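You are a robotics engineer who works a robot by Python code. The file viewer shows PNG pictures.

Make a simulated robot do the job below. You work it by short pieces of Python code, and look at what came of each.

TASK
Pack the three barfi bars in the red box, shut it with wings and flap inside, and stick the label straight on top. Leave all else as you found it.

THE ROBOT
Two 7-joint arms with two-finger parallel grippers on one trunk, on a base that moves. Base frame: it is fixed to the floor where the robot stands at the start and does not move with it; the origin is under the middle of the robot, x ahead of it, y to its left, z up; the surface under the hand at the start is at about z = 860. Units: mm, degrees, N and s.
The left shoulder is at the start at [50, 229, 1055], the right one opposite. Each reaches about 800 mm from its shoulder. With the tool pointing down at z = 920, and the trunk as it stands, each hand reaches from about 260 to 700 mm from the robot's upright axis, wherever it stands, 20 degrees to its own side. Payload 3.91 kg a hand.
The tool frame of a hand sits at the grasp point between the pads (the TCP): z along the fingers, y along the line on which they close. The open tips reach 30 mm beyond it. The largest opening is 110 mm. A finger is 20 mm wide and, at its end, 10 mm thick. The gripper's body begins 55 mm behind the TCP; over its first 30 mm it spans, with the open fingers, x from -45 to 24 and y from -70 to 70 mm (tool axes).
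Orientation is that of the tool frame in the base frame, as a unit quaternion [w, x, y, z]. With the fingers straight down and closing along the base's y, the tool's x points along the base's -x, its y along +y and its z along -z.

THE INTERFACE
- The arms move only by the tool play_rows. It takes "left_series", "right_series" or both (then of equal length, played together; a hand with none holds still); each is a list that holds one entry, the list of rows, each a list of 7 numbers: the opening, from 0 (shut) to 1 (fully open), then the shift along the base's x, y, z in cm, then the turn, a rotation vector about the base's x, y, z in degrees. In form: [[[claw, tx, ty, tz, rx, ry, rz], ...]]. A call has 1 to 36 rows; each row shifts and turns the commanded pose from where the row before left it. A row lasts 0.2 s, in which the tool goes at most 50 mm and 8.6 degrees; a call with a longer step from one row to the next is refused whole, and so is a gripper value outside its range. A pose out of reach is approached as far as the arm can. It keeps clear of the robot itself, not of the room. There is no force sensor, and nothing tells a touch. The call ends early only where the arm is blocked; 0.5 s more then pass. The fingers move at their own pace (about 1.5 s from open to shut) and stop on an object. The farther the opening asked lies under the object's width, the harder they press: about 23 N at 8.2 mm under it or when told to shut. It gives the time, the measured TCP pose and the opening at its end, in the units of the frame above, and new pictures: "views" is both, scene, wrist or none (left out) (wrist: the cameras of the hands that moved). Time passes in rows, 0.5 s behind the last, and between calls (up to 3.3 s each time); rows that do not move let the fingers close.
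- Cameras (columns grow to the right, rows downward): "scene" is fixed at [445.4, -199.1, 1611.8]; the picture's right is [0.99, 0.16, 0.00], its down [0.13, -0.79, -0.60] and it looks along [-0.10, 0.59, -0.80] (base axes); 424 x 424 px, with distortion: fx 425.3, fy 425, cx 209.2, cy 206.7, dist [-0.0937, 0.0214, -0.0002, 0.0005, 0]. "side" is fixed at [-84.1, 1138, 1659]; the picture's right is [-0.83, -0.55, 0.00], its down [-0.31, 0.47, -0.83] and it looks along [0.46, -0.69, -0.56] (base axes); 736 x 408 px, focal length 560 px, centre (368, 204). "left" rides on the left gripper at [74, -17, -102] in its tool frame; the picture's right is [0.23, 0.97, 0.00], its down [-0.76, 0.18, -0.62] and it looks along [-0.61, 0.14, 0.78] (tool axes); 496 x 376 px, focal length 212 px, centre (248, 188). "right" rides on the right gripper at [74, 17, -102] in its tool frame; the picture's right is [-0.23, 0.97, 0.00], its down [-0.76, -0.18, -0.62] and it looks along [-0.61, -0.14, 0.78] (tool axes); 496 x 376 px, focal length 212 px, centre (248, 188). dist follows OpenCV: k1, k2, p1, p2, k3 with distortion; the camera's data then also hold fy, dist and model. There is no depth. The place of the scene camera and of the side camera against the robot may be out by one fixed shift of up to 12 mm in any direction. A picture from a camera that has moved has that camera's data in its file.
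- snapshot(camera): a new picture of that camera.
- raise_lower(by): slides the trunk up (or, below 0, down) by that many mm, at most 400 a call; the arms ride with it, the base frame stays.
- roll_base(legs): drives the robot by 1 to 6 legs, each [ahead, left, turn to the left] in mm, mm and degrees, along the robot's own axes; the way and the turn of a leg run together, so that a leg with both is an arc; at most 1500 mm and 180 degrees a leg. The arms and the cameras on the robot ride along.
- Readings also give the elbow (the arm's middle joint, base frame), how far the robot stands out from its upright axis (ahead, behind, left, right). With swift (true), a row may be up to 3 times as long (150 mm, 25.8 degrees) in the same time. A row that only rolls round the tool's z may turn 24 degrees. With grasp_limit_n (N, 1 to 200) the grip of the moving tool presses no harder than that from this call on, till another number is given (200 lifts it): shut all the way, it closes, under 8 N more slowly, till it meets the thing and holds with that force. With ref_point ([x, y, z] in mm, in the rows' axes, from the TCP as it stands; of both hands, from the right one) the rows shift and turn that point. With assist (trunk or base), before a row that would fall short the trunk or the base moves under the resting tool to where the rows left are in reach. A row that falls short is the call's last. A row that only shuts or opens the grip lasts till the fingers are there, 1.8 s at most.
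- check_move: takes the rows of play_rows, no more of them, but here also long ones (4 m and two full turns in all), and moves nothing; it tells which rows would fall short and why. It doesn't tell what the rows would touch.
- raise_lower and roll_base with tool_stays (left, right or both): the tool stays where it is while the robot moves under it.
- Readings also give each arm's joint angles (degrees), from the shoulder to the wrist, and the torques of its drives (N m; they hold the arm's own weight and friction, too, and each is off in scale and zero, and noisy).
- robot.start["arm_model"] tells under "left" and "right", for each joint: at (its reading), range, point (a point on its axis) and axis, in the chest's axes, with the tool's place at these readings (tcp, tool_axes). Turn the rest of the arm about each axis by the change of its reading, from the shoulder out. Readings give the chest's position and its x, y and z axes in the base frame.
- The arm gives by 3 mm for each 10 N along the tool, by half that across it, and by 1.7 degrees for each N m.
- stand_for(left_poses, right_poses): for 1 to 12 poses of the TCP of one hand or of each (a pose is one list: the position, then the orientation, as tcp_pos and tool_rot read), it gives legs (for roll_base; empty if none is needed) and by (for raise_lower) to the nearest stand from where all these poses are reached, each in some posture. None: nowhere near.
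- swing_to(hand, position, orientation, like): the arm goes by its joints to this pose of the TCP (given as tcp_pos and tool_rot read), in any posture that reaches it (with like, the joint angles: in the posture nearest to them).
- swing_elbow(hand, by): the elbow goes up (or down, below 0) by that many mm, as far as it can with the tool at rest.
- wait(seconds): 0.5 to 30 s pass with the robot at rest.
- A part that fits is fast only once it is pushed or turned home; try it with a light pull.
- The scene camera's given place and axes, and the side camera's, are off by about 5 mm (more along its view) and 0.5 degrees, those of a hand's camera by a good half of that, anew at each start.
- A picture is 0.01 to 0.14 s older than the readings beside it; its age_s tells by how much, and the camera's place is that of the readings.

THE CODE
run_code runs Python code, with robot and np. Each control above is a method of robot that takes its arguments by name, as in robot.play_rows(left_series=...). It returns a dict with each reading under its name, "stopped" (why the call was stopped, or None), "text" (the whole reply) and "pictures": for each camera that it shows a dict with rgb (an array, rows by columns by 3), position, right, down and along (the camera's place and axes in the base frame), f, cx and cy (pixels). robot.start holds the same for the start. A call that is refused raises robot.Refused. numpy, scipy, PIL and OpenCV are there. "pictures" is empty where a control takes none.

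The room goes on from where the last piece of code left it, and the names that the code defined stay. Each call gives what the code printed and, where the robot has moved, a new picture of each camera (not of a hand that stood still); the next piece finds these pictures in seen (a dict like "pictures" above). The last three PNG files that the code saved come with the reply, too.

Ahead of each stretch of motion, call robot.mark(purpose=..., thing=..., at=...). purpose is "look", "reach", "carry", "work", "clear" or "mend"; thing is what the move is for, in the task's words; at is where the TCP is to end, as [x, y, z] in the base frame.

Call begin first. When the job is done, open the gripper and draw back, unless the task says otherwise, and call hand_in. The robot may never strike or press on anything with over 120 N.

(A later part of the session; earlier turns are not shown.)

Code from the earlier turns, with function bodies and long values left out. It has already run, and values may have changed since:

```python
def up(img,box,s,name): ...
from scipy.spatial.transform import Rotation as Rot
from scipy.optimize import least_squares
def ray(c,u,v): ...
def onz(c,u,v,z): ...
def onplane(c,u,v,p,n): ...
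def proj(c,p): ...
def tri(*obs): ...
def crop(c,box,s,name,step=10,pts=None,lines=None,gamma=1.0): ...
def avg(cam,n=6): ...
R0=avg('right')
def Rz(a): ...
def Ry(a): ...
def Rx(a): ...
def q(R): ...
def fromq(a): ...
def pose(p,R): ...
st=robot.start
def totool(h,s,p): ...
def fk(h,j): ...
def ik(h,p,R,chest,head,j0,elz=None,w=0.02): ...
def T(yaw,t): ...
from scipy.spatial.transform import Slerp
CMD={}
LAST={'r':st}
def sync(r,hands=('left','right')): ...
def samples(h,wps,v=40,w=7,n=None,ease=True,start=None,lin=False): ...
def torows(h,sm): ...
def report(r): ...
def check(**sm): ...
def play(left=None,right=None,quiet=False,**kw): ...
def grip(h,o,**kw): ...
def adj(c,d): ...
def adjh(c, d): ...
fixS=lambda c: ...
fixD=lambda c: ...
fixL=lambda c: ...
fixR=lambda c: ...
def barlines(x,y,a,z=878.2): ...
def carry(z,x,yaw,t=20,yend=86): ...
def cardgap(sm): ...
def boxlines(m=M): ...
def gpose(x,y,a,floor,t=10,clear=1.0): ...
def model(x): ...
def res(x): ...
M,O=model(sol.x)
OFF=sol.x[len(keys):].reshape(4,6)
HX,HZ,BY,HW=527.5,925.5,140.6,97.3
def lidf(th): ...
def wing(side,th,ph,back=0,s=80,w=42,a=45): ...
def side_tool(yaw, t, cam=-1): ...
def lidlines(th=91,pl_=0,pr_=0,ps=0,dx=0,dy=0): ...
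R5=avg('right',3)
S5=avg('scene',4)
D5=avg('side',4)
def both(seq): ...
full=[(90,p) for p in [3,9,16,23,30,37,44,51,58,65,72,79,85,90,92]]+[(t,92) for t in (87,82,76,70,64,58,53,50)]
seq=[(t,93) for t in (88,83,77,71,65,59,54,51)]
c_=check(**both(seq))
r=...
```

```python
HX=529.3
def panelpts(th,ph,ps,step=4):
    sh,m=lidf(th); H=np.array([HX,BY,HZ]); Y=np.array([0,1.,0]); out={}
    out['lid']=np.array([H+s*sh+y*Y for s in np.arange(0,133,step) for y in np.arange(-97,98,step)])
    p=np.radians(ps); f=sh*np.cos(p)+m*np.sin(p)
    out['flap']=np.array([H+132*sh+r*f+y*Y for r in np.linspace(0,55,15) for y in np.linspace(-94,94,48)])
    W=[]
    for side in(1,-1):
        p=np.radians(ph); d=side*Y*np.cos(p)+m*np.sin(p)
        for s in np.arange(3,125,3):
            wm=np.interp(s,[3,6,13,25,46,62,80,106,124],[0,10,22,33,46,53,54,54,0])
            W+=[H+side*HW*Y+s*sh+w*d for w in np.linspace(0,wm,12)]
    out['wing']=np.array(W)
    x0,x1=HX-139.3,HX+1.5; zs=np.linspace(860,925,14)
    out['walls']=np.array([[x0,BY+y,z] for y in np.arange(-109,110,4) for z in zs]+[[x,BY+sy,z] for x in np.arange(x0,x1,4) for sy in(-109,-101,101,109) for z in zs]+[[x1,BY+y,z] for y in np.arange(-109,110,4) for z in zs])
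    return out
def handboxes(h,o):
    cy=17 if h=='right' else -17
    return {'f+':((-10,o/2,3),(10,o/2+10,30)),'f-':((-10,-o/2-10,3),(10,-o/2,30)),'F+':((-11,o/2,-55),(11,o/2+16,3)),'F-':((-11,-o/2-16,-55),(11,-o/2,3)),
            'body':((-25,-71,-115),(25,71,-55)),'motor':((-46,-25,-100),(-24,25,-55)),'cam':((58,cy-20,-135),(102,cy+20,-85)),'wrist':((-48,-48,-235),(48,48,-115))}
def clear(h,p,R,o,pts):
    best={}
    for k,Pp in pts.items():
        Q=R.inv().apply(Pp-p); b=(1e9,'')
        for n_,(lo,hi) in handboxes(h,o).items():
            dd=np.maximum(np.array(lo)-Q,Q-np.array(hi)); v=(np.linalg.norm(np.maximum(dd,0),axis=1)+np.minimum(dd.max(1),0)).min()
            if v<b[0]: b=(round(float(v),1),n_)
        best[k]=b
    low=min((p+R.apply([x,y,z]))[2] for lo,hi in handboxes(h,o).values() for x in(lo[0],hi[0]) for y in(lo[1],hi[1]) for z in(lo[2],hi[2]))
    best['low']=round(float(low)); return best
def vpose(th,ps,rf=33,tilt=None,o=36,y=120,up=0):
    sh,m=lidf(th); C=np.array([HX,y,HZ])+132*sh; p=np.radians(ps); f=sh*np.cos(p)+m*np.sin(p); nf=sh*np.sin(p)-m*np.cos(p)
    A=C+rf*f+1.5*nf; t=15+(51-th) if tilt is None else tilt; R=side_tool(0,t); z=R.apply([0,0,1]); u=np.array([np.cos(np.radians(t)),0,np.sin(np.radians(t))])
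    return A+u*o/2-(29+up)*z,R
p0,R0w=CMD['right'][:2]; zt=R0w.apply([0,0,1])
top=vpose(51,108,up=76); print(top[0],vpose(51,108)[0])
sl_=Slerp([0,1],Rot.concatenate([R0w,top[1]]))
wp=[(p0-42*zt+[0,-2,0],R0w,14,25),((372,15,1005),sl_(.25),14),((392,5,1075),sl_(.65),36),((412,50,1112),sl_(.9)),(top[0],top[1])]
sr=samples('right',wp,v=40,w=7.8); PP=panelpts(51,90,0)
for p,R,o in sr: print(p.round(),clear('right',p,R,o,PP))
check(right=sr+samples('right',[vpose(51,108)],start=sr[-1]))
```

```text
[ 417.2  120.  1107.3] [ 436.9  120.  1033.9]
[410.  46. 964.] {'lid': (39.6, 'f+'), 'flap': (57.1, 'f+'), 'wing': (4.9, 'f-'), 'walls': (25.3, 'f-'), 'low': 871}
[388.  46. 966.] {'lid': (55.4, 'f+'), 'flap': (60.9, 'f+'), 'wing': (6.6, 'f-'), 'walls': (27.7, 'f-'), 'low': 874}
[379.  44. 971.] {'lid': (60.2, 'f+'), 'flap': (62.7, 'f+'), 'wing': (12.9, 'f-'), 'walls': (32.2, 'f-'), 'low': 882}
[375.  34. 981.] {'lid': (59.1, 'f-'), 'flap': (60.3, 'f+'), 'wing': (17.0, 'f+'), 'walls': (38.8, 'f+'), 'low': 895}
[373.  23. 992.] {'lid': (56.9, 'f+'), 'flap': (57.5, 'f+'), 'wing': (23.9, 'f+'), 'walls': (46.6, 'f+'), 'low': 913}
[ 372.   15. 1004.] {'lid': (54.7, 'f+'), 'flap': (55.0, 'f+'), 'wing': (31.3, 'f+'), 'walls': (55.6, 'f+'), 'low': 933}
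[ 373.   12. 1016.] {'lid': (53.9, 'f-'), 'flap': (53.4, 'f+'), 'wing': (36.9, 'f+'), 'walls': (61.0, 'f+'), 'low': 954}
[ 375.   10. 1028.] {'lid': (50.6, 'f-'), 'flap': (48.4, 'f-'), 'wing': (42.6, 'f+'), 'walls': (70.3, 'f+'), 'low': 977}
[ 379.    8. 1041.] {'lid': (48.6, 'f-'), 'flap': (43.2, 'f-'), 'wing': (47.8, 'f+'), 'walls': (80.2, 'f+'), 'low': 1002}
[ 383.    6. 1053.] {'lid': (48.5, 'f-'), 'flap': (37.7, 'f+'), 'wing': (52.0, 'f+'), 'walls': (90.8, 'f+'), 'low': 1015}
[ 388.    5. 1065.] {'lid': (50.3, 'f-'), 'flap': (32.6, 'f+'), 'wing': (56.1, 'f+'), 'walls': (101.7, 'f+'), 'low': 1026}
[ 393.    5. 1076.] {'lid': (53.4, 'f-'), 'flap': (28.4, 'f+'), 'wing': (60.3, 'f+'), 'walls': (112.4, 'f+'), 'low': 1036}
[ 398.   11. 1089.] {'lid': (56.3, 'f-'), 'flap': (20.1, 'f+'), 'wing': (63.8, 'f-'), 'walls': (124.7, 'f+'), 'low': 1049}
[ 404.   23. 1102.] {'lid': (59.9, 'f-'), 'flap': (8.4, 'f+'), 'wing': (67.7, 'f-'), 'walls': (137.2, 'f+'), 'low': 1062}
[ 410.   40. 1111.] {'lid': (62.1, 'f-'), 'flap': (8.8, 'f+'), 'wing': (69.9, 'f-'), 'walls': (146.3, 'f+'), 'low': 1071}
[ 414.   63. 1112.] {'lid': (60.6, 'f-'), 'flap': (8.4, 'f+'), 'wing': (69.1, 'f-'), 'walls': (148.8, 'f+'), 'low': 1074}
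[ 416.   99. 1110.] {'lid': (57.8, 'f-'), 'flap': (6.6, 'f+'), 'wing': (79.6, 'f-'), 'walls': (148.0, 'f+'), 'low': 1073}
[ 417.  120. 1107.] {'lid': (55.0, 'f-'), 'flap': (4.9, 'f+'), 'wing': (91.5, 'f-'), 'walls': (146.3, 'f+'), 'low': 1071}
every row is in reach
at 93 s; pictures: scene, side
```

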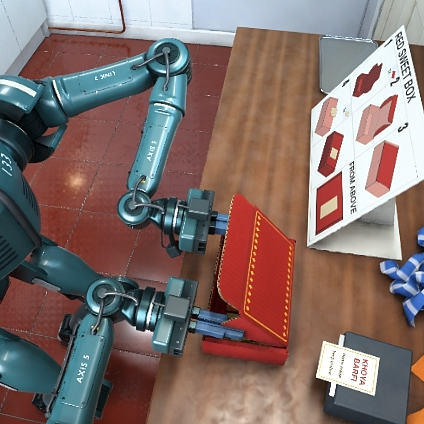

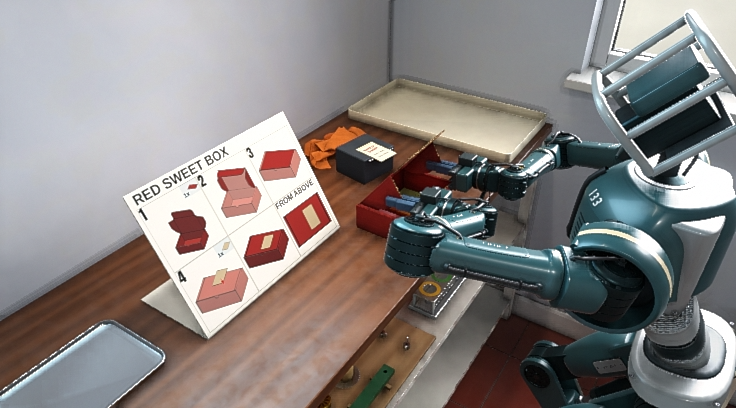

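```python
vf=vpose(51,108); top=(vf[0]+[-4,0,79],vf[1])
wp=[(p0-42*zt+[0,-2,0],R0w,14,25),((375,15,1005),sl_(.25),14),((400,5,1078),sl_(.65),36),((425,50,1116),sl_(.9)),(top[0],top[1])]
sr=samples('right',wp,v=40,w=7.8); print(min(clear('right',p,R,o,PP)['flap'] for p,R,o in sr))
c_=check(right=sr+samples('right',[vf],start=sr[-1]))
if 'every row' in c_['text']:
    robot.mark(purpose='clear',thing='right wing of the box',at=wp[0][0].tolist())
    r=play(left=[tuple(CMD['left'])],right=[(p0,R0w,14)],grasp_limit_n=200,views='none',quiet=True)
    robot.mark(purpose='reach',thing='flap of the box',at=top[0].tolist())
    r=play(right=sr,views='wrist')
    M['bx']=390.1
    crop(fixR(r['pictures']['right']),(100,0,420,240),4,'b.png',step=20,gamma=.8,lines=boxlines(M)[:1]+lidlines(51,90,90))
    crop(fixD(avg('side',3)),(340,60,480,270),6,'a.png',gamma=.8,lines=boxlines(M)[:1]+lidlines(51,93,90))
```

```text
(3.6, 'f+')
every row is in reach
t 97.5 stopped None base [-83.8, 145.5, -0.5] chest [-83.5, 145.1, 1053.6]
left [424.6 235.6 963.8] err [0.4 0.6 0.4] rot err [ 0.2 -0.5 -0.3] open 2.0 elbow [241.8, 506.9, 1095.6] 
   j [100.8, 29.4, -115.9, 126.1, 3.7, -95.2, 114.5] tq [10.82, -0.84, 4.18, 0.44, -0.45, 0.04, -0.1]
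right [ 431.8  121.3 1111.3] err [-1.1  1.3 -1.6] rot err [ 0.1 -0.  -0.2] open 35.9 elbow [242.5, -118.2, 1181.5] 
   j [114.1, 9.6, -79.9, 68.3, 94.3, -103.9, -30.4] tq [12.37, 1.34, 5.63, -0.26, -0.37, 0.24, 0.03]
at 97 s; pictures: scene, right, side, b.png, a.png
```

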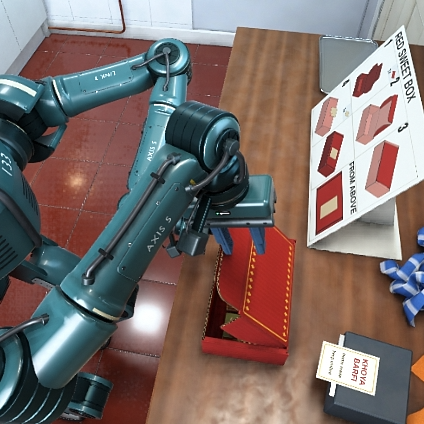

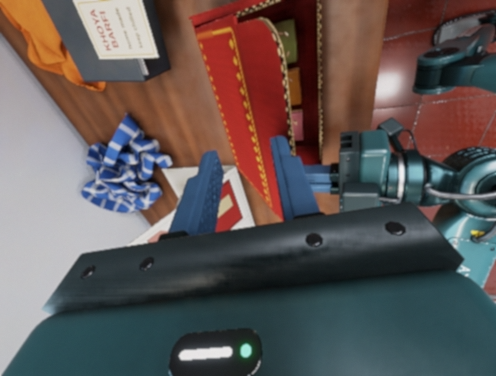

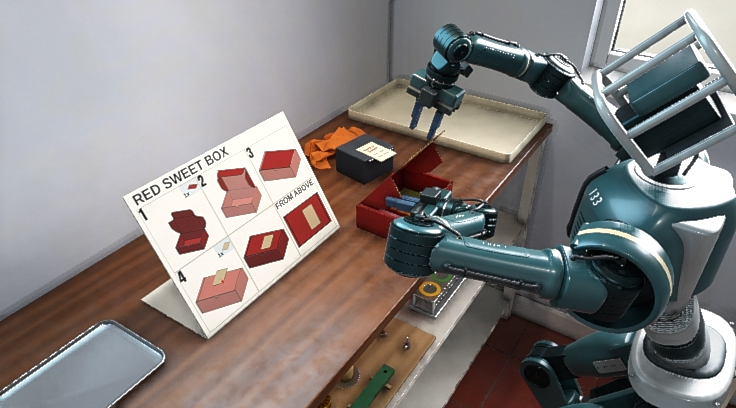

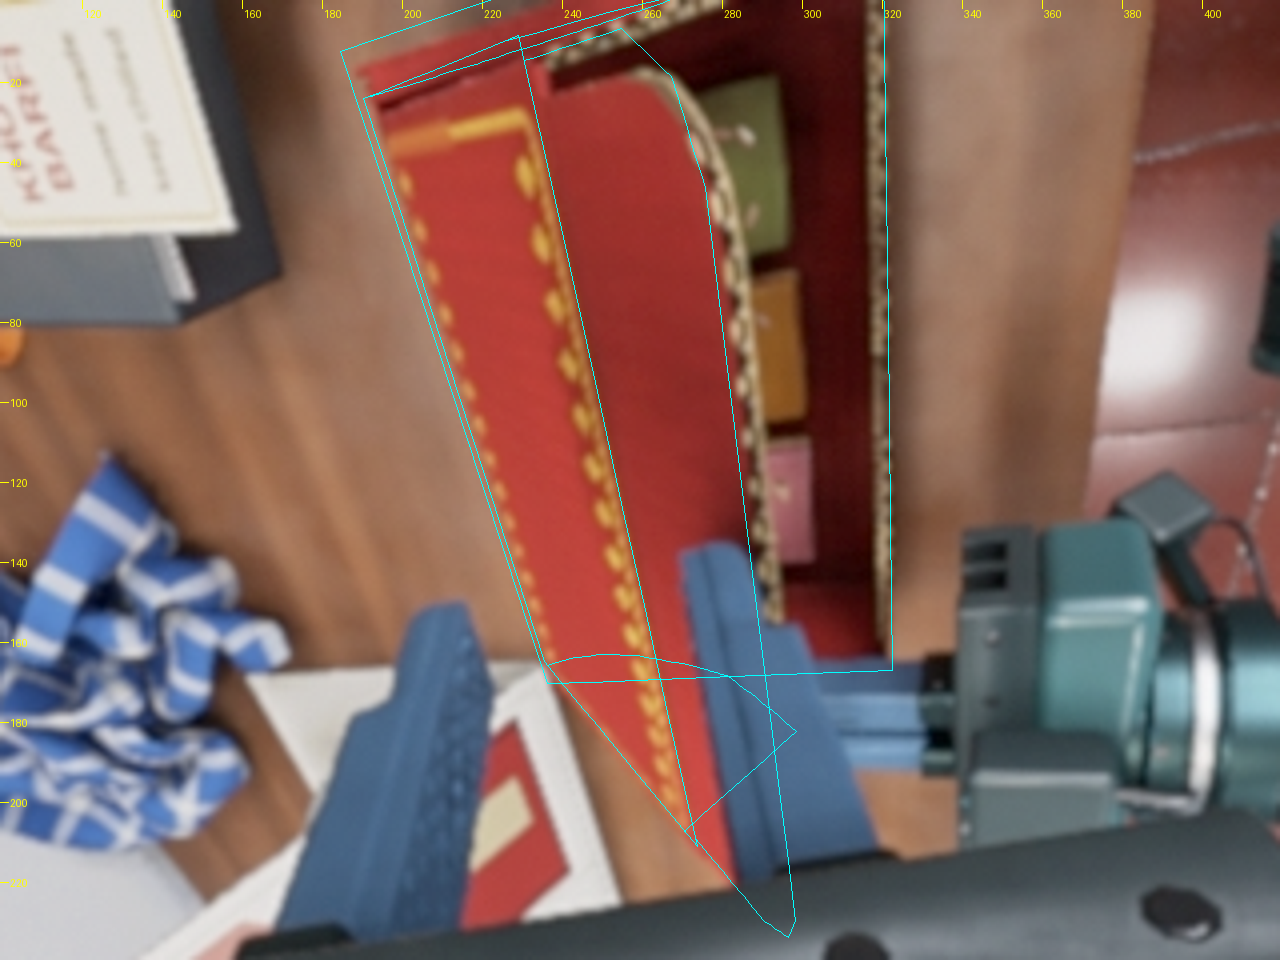

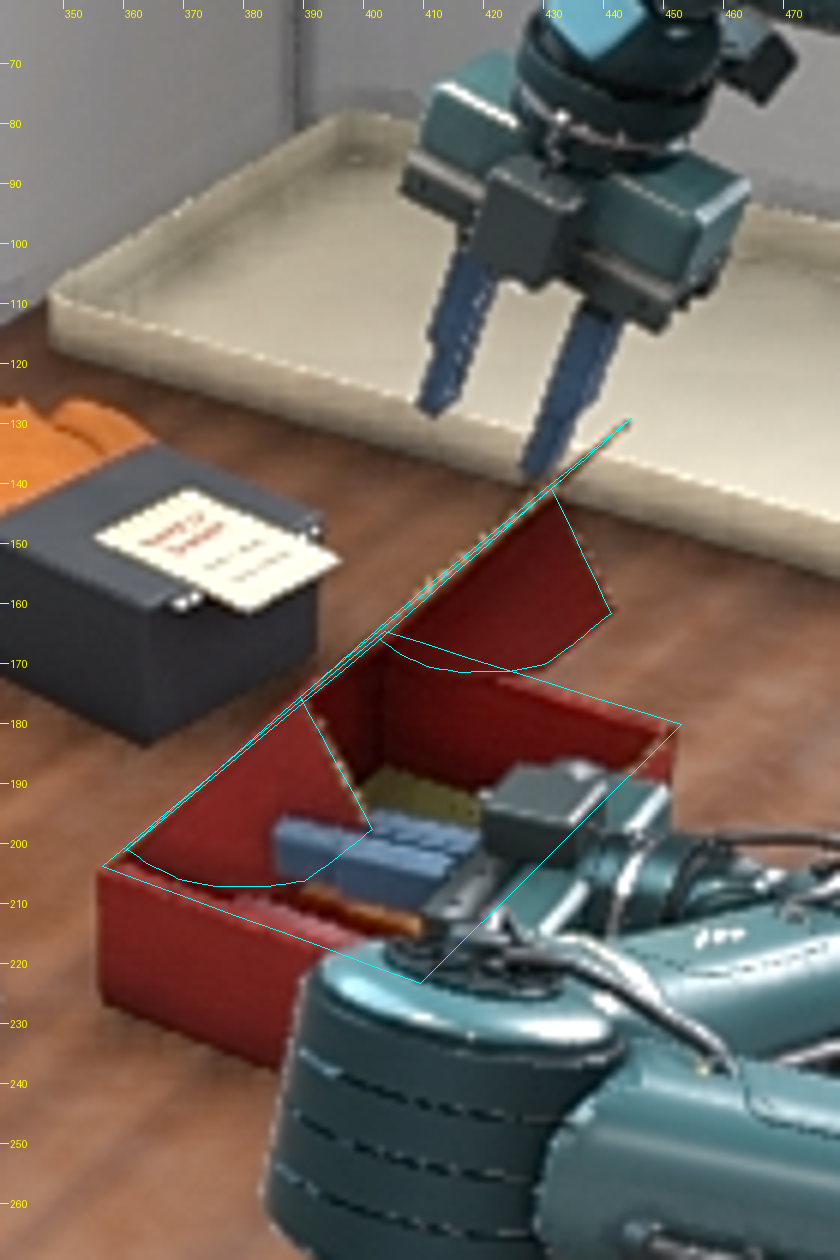

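```python
robot.mark(purpose='work',thing='flap of the box',at=vf[0].tolist())
r=play(right=samples('right',[(vf[0]+[-2,0,10],vf[1],36)],v=14),views='wrist')
def looks(th,ps,ph=90):
    crop(fixR(LAST['r']['pictures']['right']),(100,0,420,240),4,'b.png',step=20,gamma=.8,lines=boxlines(M)[:1]+lidlines(th,ph,ph,ps))
    crop(fixD(avg('side',3)),(340,90,480,260),7,'a.png',gamma=.7,lines=boxlines(M)[:1]+lidlines(th,ph,ph,ps))
    crop(fixS(avg('scene',3)),(180,190,310,380),6,'c.png',gamma=.8,lines=boxlines(M)[:1]+lidlines(th,ph,ph,ps))
looks(51,93)
```

```text
t 99.2 stopped None base [-83.7, 145.5, -0.5] chest [-84.3, 145.5, 1052.8]
left [424.4 236.3 962.6] err [ 0.2  1.3 -0.8] rot err [ 0.3 -0.7 -0. ] open 2.0 elbow [246.1, 504.1, 1096.5] 
   j [100.5, 29.2, -116.2, 126.0, 3.2, -95.5, 114.7] tq [14.56, -0.89, 6.8, -0.09, -1.63, -0.44, -0.08]
right [ 433.4  120.1 1050.2] err [-1.5  0.1  6.3] rot err [ 0.4 -0.3 -0.2] open 35.0 elbow [249.8, -138.8, 1153.1] 
   j [108.4, 13.2, -82.9, 77.4, 91.5, -97.9, -25.8] tq [8.89, 0.36, 2.89, 0.63, -0.05, 0.01, 0.06]
at 99 s; pictures: scene, right, side, b.png, a.png, c.png
```

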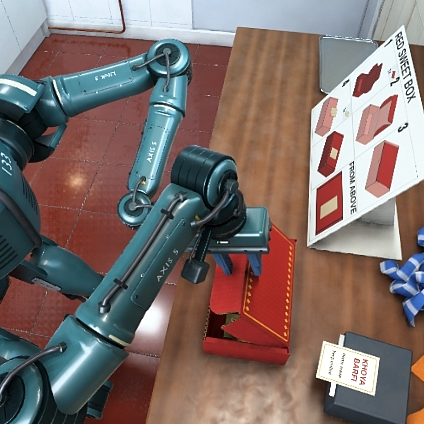

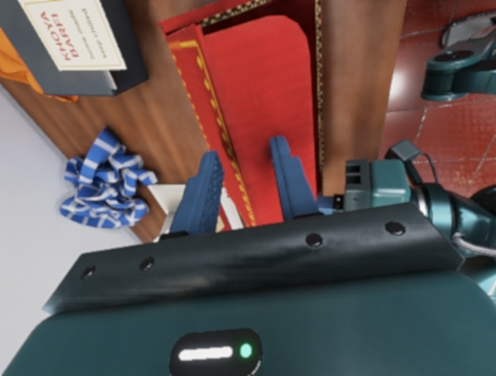

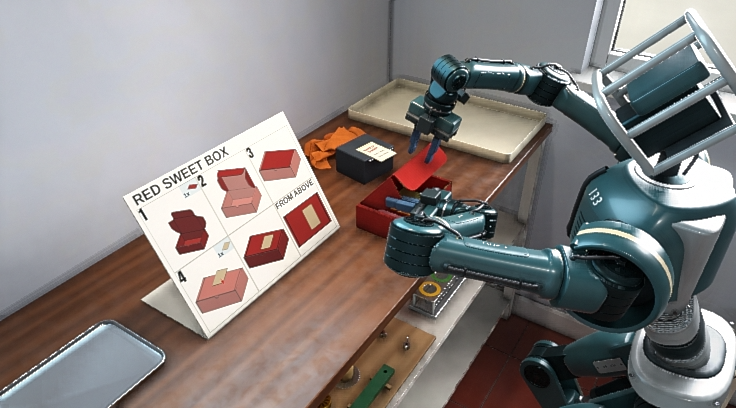

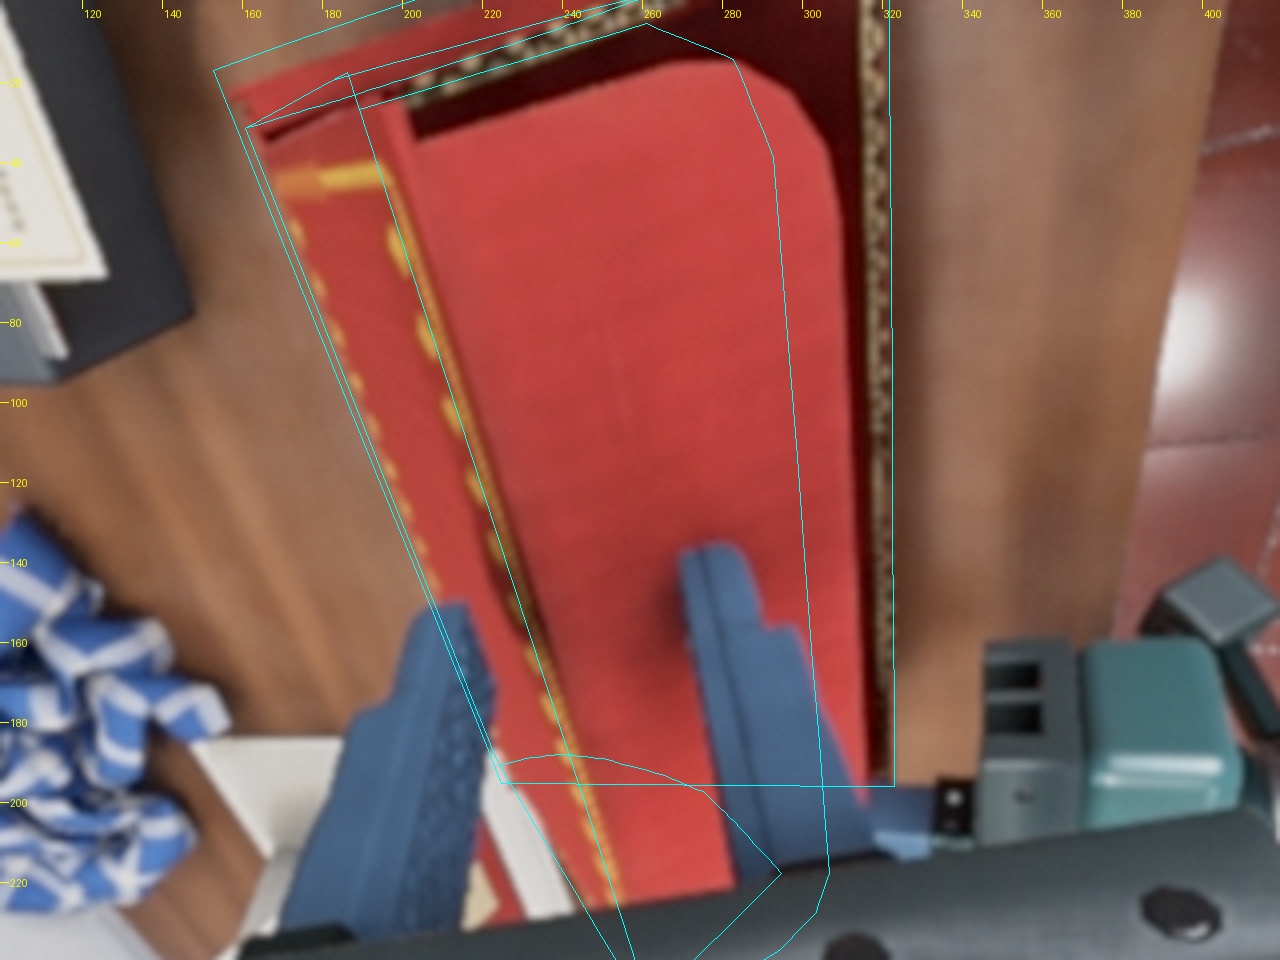

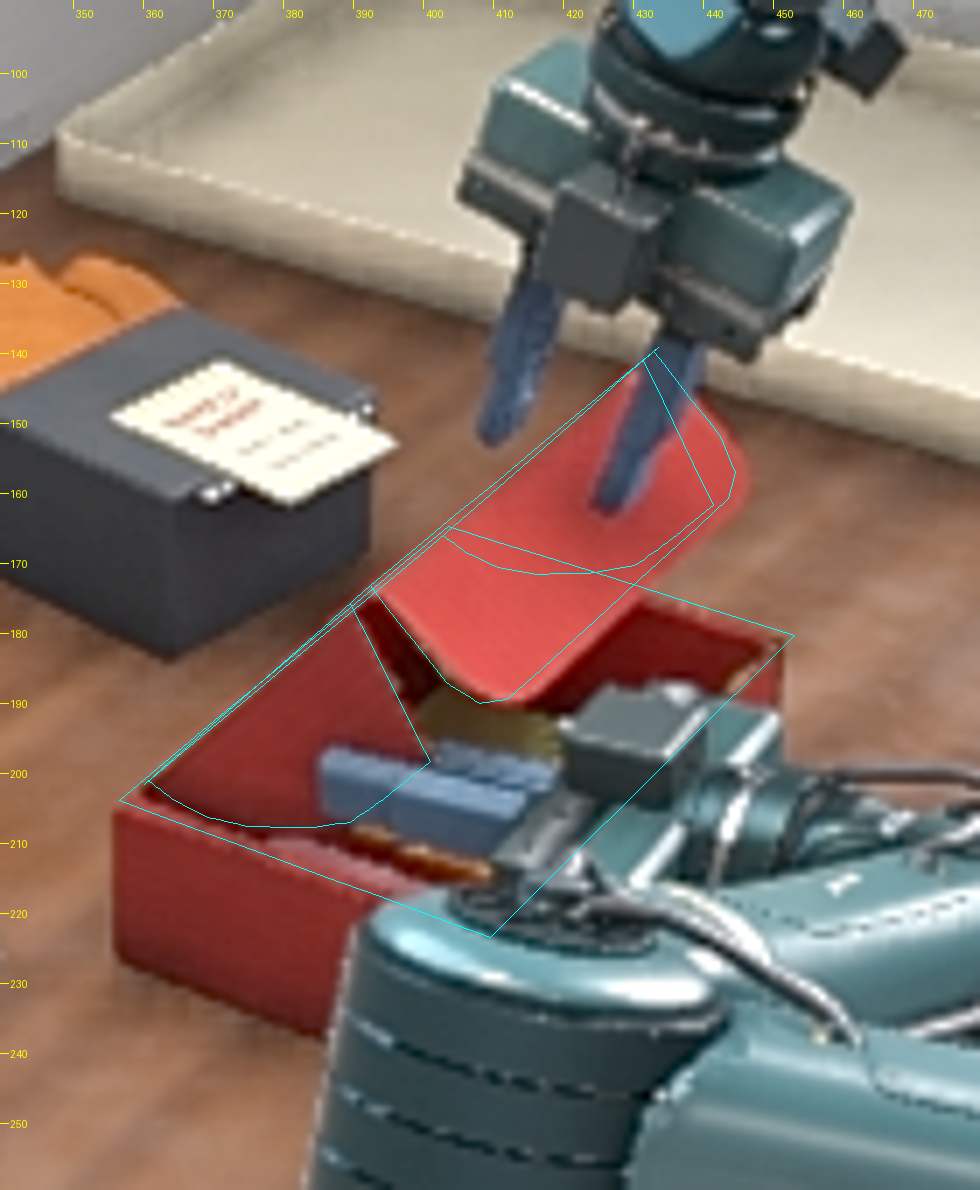

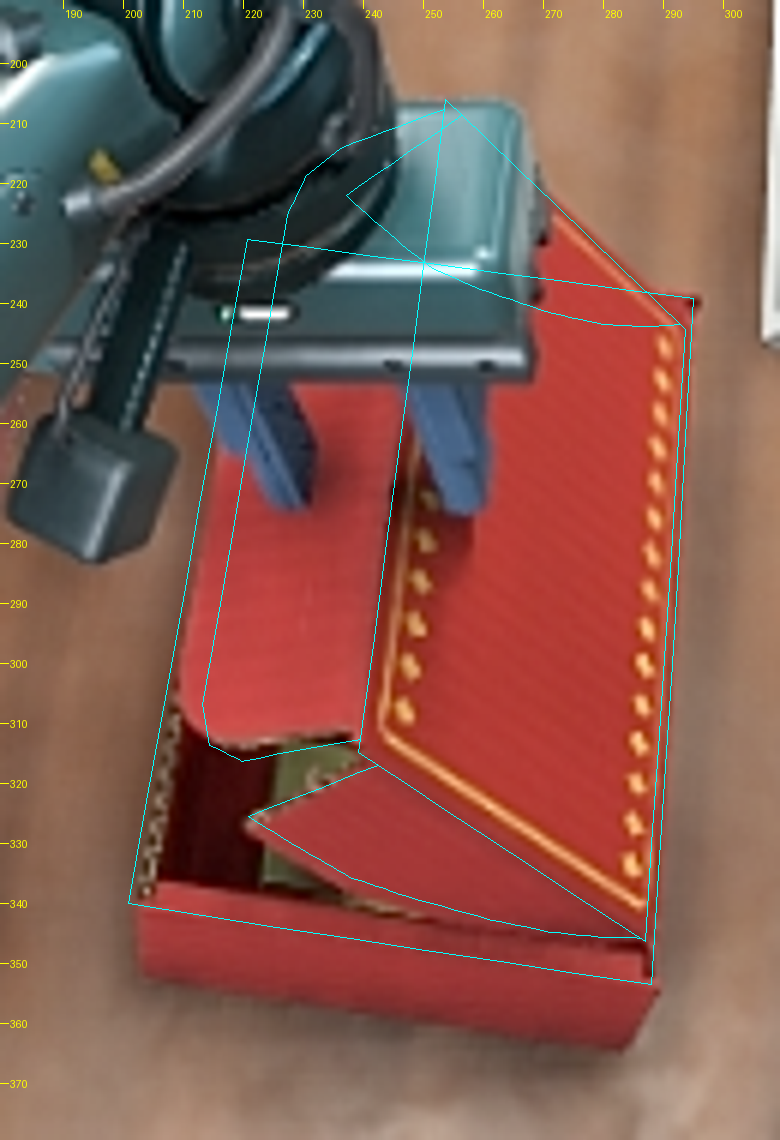

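```python
s=fixS(S5); d=fixD(D5)
LAB={k:tri((s,*a),(d,*b)) for k,a,b in [('nl',(322.8,340.2),(381.4,161.6)),('fl',(379.5,357.3),(355.2,149.1)),('fr',(374,395.5),(371.2,141.2)),('nr',(315.3,377),(396.6,152.8))]}; print(LAB)
Bp=lambda a,b,z:np.array([388.3+a,140.6+b,860+z])
F=lambda p:np.array(st['right_tcp_pos'])+fromq(st['right_tool_rot']).apply(p)
obs=[(R5,LAB['fr'][0],79.9,86.6),(R5,LAB['nr'][0],169.7,70.8),(R5,LAB['nl'][0],186.4,102.6),(R5,LAB['fl'][0],116.8,115.5),(R5,Bp(0,-108.8,65),344.6,32.2),(R5,Bp(140,-108.8,65),216.8,68.4),(R5,Bp(140,-108.8,0),211,21.7),(R5,Bp(0,108.8,65),314.2,118.8),
 (R0,Bp(0,-106.8,0),274.5,69),(R0,Bp(0,-106.8,65),285,84.5),(R0,Bp(137,103.2,3),461,148),(R0,Bp(137,-99.2,65),305,211),(R0,F([10,55,30]),327,125),(R0,F([-10,55,30]),327,152),(R0,F([10,-55,30]),166,159.5),(R0,F([-10,-55,30]),176.5,181)]
fr_=lambda x:np.r_[np.concatenate([proj(adjh(c,x),p)-[u,v] for c,p,u,v in obs]),x/[3,3,3,.3,.3,.3]]
so=least_squares(fr_,np.zeros(6),loss='soft_l1'); print(np.round(so.x,2).tolist(),np.round(OFF[3],2).tolist()); print(so.fun[:-6].reshape(-1,2).T); print(fr_(OFF[3])[:-6].reshape(-1,2).T)
OFF[3]=so.x
R6=fixR(avg('right',3)); S6=fixS(avg('scene',4)); D6=fixD(avg('side',4))
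def fitlid(obs,x0):
    # obs: (camera, part, a, b, u, v); edge observations leave the y of the point free when a is None
    def pt(x,part,a,b):
        hx,by,ya,th,ps,LL,Lf=x[:7]; sh,m=lidf(th); p=np.radians(ps); f=sh*np.cos(p)+m*np.sin(p); nf=sh*np.sin(p)-m*np.cos(p)
        if part=='box': w=np.array([b[0],a,b[1]-HZ])
        elif part=='crease': w=LL*sh+[0,a,0]+1.3*(nf-m)/np.linalg.norm(nf-m)
        elif part=='tip': w=LL*sh+Lf*f+[0,a,0]+b*nf
        elif part=='wing': w=106*sh+54*m+[0,a,0]
        return np.array([hx,by,HZ])+Rz(ya).apply(w)
    def f(x):
        e=[]
        for c,part,a,b,u,v in obs:
            if a is None:
                A,B=proj(c,pt(x,part,-60,b)),proj(c,pt(x,part,20,b)); t=(B-A)/np.linalg.norm(B-A); w=np.array([u,v])-A; e.append([t[0]*w[1]-t[1]*w[0]])
            else: e.append(proj(c,pt(x,part,a,b))-[u,v])
        return np.r_[np.concatenate(e),(x[5]-x0[5])/2,(x[6]-x0[6])/1.5]
    so=least_squares(f,x0,loss='soft_l1'); print('hx,by,yaw,th,ps,LL,Lf',so.x,'\n',so.fun); return so.x
o6=[(S6,'box',-108.8,(-138.7,925),202.2,339.3),(S6,'box',-108.8,(-138.7,860),202.3,351.8),(S6,'box',-108.8,(1.3,860),283.3,364.3),(S6,'box',-108.8,(1.3,925),289,353.5),(S6,'box',108.8,(1.3,925),295.7,239.3),
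    (D6,'box',108.8,(1.3,925),355.8,204.3),(D6,'box',108.8,(1.3,860),356.3,226.5),
    (R6,'box',None,(-138.7,925),320,20),(R6,'box',None,(-138.7,925),321.7,150),
    (R6,'tip',None,1.3,309.3,60),(R6,'tip',None,1.3,314,160),(S6,'tip',None,1.3,210.3,295),(S6,'tip',None,1.3,215,262),(D6,'tip',None,-1,420,184.3),(D6,'tip',None,-1,440,166.7),
    (R6,'crease',None,0,203,36),(R6,'crease',None,0,238,150),(S6,'crease',-97,0,238,313.5),(D6,'crease',97,0,392,174),(S6,'wing',-98,0,220,326.5)]
X6=fitlid(o6,[531,140.6,0,51,82,133,55])
```

```text
{'nl': (array([583.9,  59.6, 931.6]), [1.4, 1.4]), 'fl': (array([675. ,  44.5, 934. ]), [0.1, 0.1]), 'fr': (array([663.5, -16.2, 934.8]), [0.4, 0.4]), 'nr': (array([573.9,  -0.9, 932.7]), [1.1, 1.1])}
[2.73, 0.26, 1.29, -0.01, -0.1, 0.18] [2.01, -2.49, 3.11, -0.92, 0.44, -0.04]
[[-0.3 -1.7 -0.7 -0.9 -0.1  1.8 -1.2  0.6  0.8 -0.9  0.8  1.2 -0.6 -0.4
   1.5  3. ]
 [-0.2 -1.1 -1.9 -1.1  2.2  2.6 -0.3  0.6  0.8  1.5 -0.   0.  -0.5 -0.3
  -0.2  0.3]]
[[-5.3 -4.2 -2.8 -4.4  0.7  0.4 -2.8 -0.3  0.4 -0.9 -0.3 -0.1 -0.  -0.3
  -0.8  1. ]
 [-4.  -4.6 -4.8 -4.2 -0.6 -0.6 -5.1 -1.6 -1.6  0.2 -0.4 -0.6 -0.2  0.2
  -0.5  0.2]]
hx,by,yaw,th,ps,LL,Lf [530.6 141.6  -0.2  48.4  82.7 133.1  54.5] 
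 [-0.4  0.1  0.3 -0.3 -0.9  0.2 -1.1 -0.4 -0.1 -0.2  0.2 -0.4  0.1  0.
 -1.1 -0.1 -0.1 -0.1  1.  -0.3  0.6  0.1 -0.1 -0.7 -1.5  0.3  0.7  1.2
  0.2 -0.3  0.  -0.3]
at 99 s; pictures: none, as the robot has not moved
```

```python
HX,BY=530.6,141.4; M['bx']=391.7; M['by']=141.4; M['D']=140.2
r=play(right=samples('right',[((435.5,120,1037),None,36),((437.5,120,1031.5),None,36)],v=5),views='wrist')
looks(49,108)
```

```text
t 100.4 stopped None base [-83.8, 145.5, -0.5] chest [-84.5, 145.5, 1052.8]
left [423.7 236.3 963. ] err [-0.5  1.3 -0.4] rot err [ 0.2 -0.2  0. ] open 2.0 elbow [243.8, 505.7, 1095.6] 
   j [100.7, 29.3, -115.8, 126.0, 4.1, -95.2, 114.5] tq [14.44, -0.88, 5.85, 0.26, -1.64, -0.39, -0.1]
right [ 437.6  119.8 1037.1] err [ 0.1 -0.2  5.6] rot err [ 0.2  0.  -0.1] open 35.9 elbow [257.4, -140.8, 1143.6] 
   j [107.0, 13.5, -83.5, 78.0, 90.7, -96.9, -25.6] tq [10.2, 0.53, 3.93, -0.37, -0.67, 0.32, -0.02]
at 100 s; pictures: scene, right, side, b.png, a.png, c.png
```

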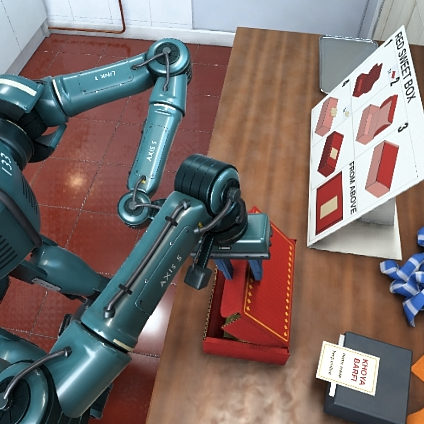

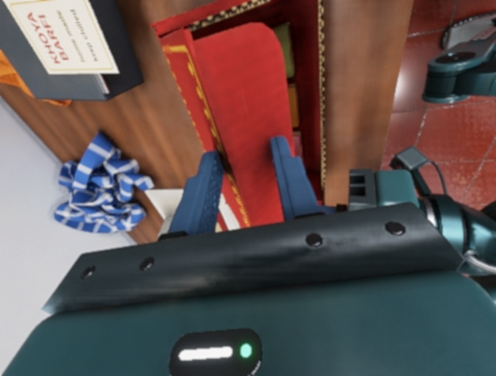

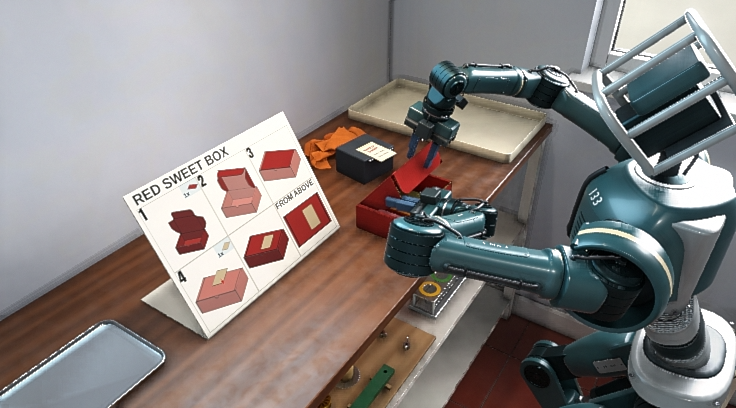

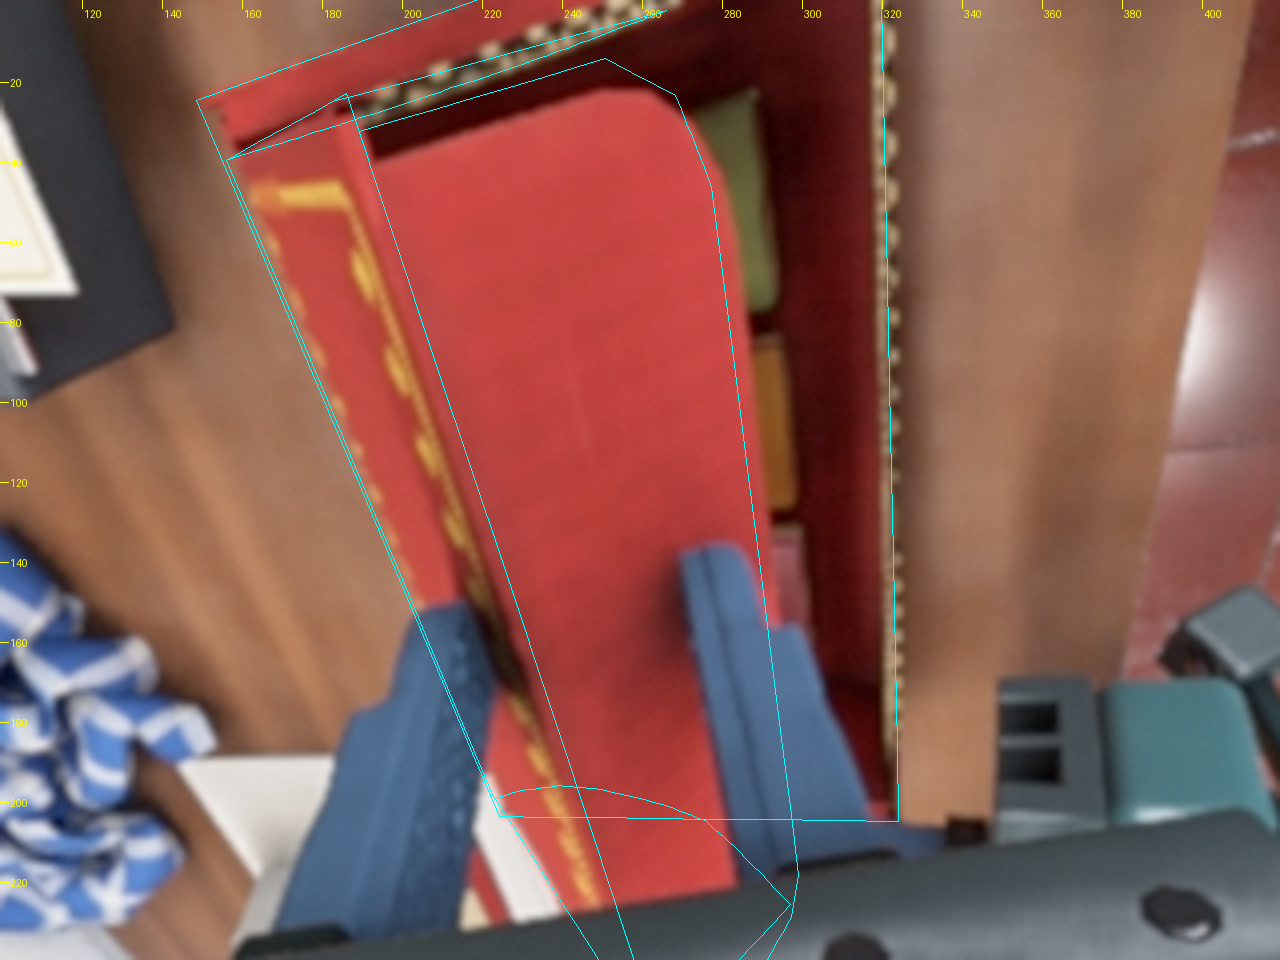

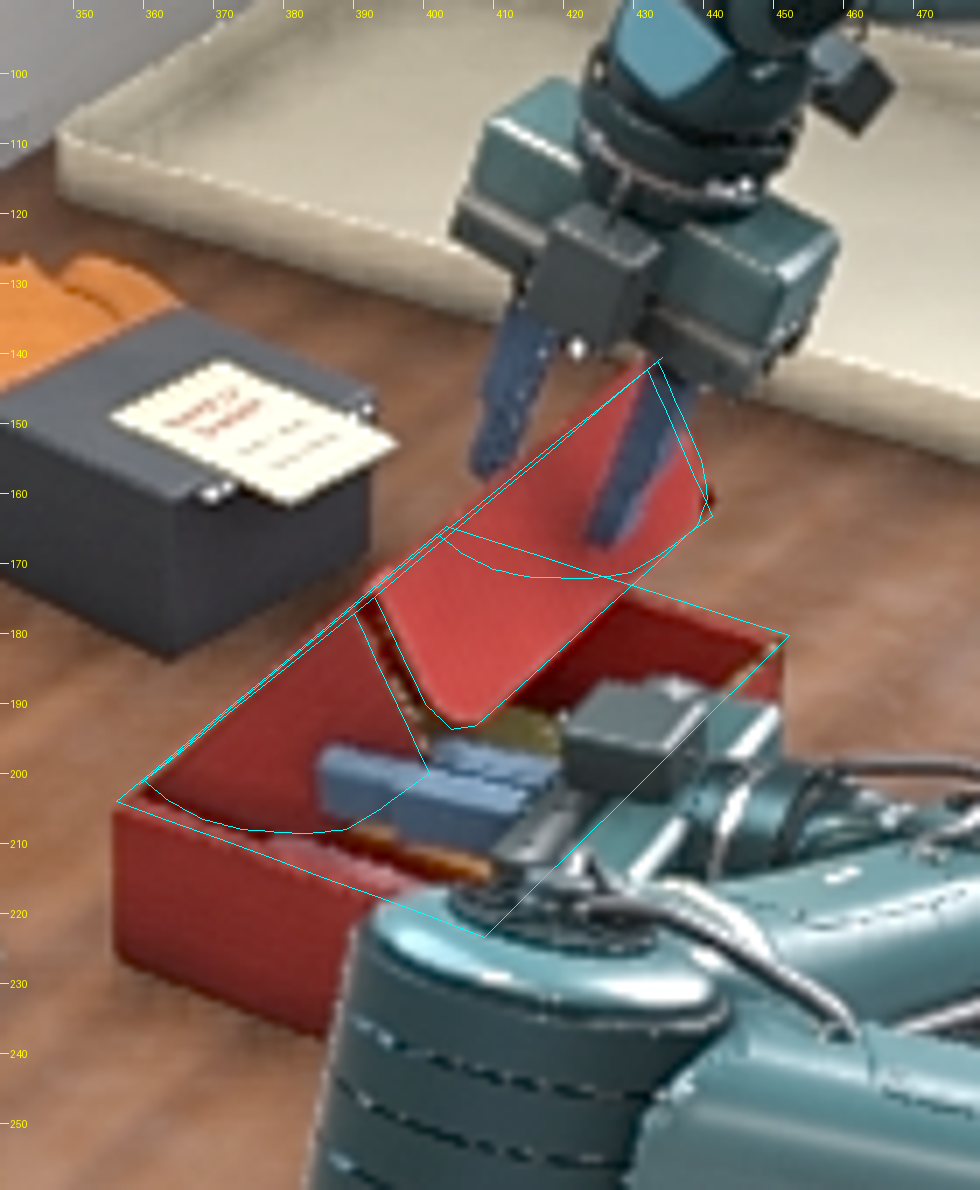

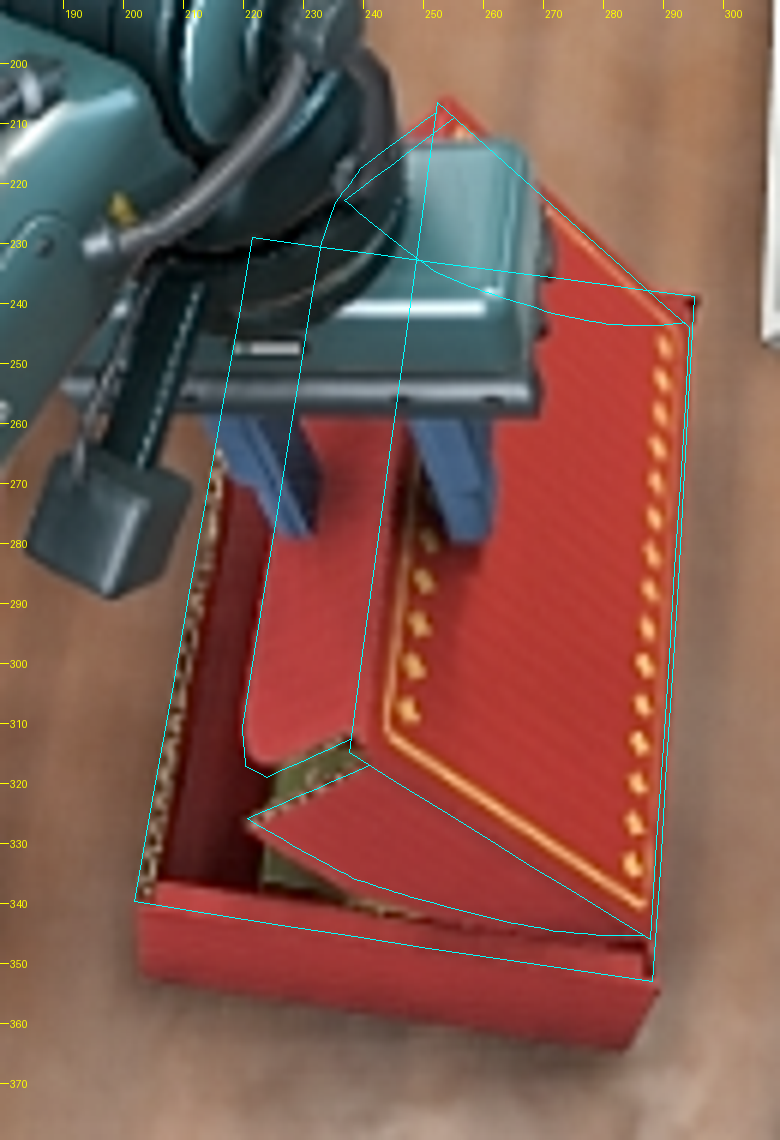

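```python
pm=np.array(LAST['r']['right_tcp_pos']); Rv=CMD['right'][1]; u=np.array([np.cos(np.radians(15)),0,np.sin(np.radians(15))])
p1=pm+4.3*u+[0,0.2,-2.5]
r=play(right=[((CMD['right'][0]+p1)/2,Rv,26),(p1,Rv,26)],views='wrist')
looks(50.3,122)
```

```text
t 101.0 stopped None base [-83.8, 145.4, -0.5] chest [-84.4, 145.3, 1052.7]
left [424.  236.3 963.5] err [-0.2  1.3  0.1] rot err [ 0.3  0.  -0.1] open 2.0 elbow [241.8, 508.8, 1097.0] 
   j [100.9, 29.4, -115.6, 126.0, 4.5, -95.1, 114.3] tq [13.37, -1.01, 5.56, 0.16, -1.28, -0.15, -0.11]
right [ 440.9  120.7 1037.2] err [-0.9  0.7  1.5] rot err [0.1 0.1 0. ] open 28.6 elbow [256.5, -137.6, 1144.7] 
   j [107.0, 13.0, -83.5, 76.6, 90.6, -96.9, -26.7] tq [12.99, -0.12, 5.21, -0.81, -0.62, 0.55, -0.02]
at 101 s; pictures: scene, right, side, b.png, a.png, c.png
```

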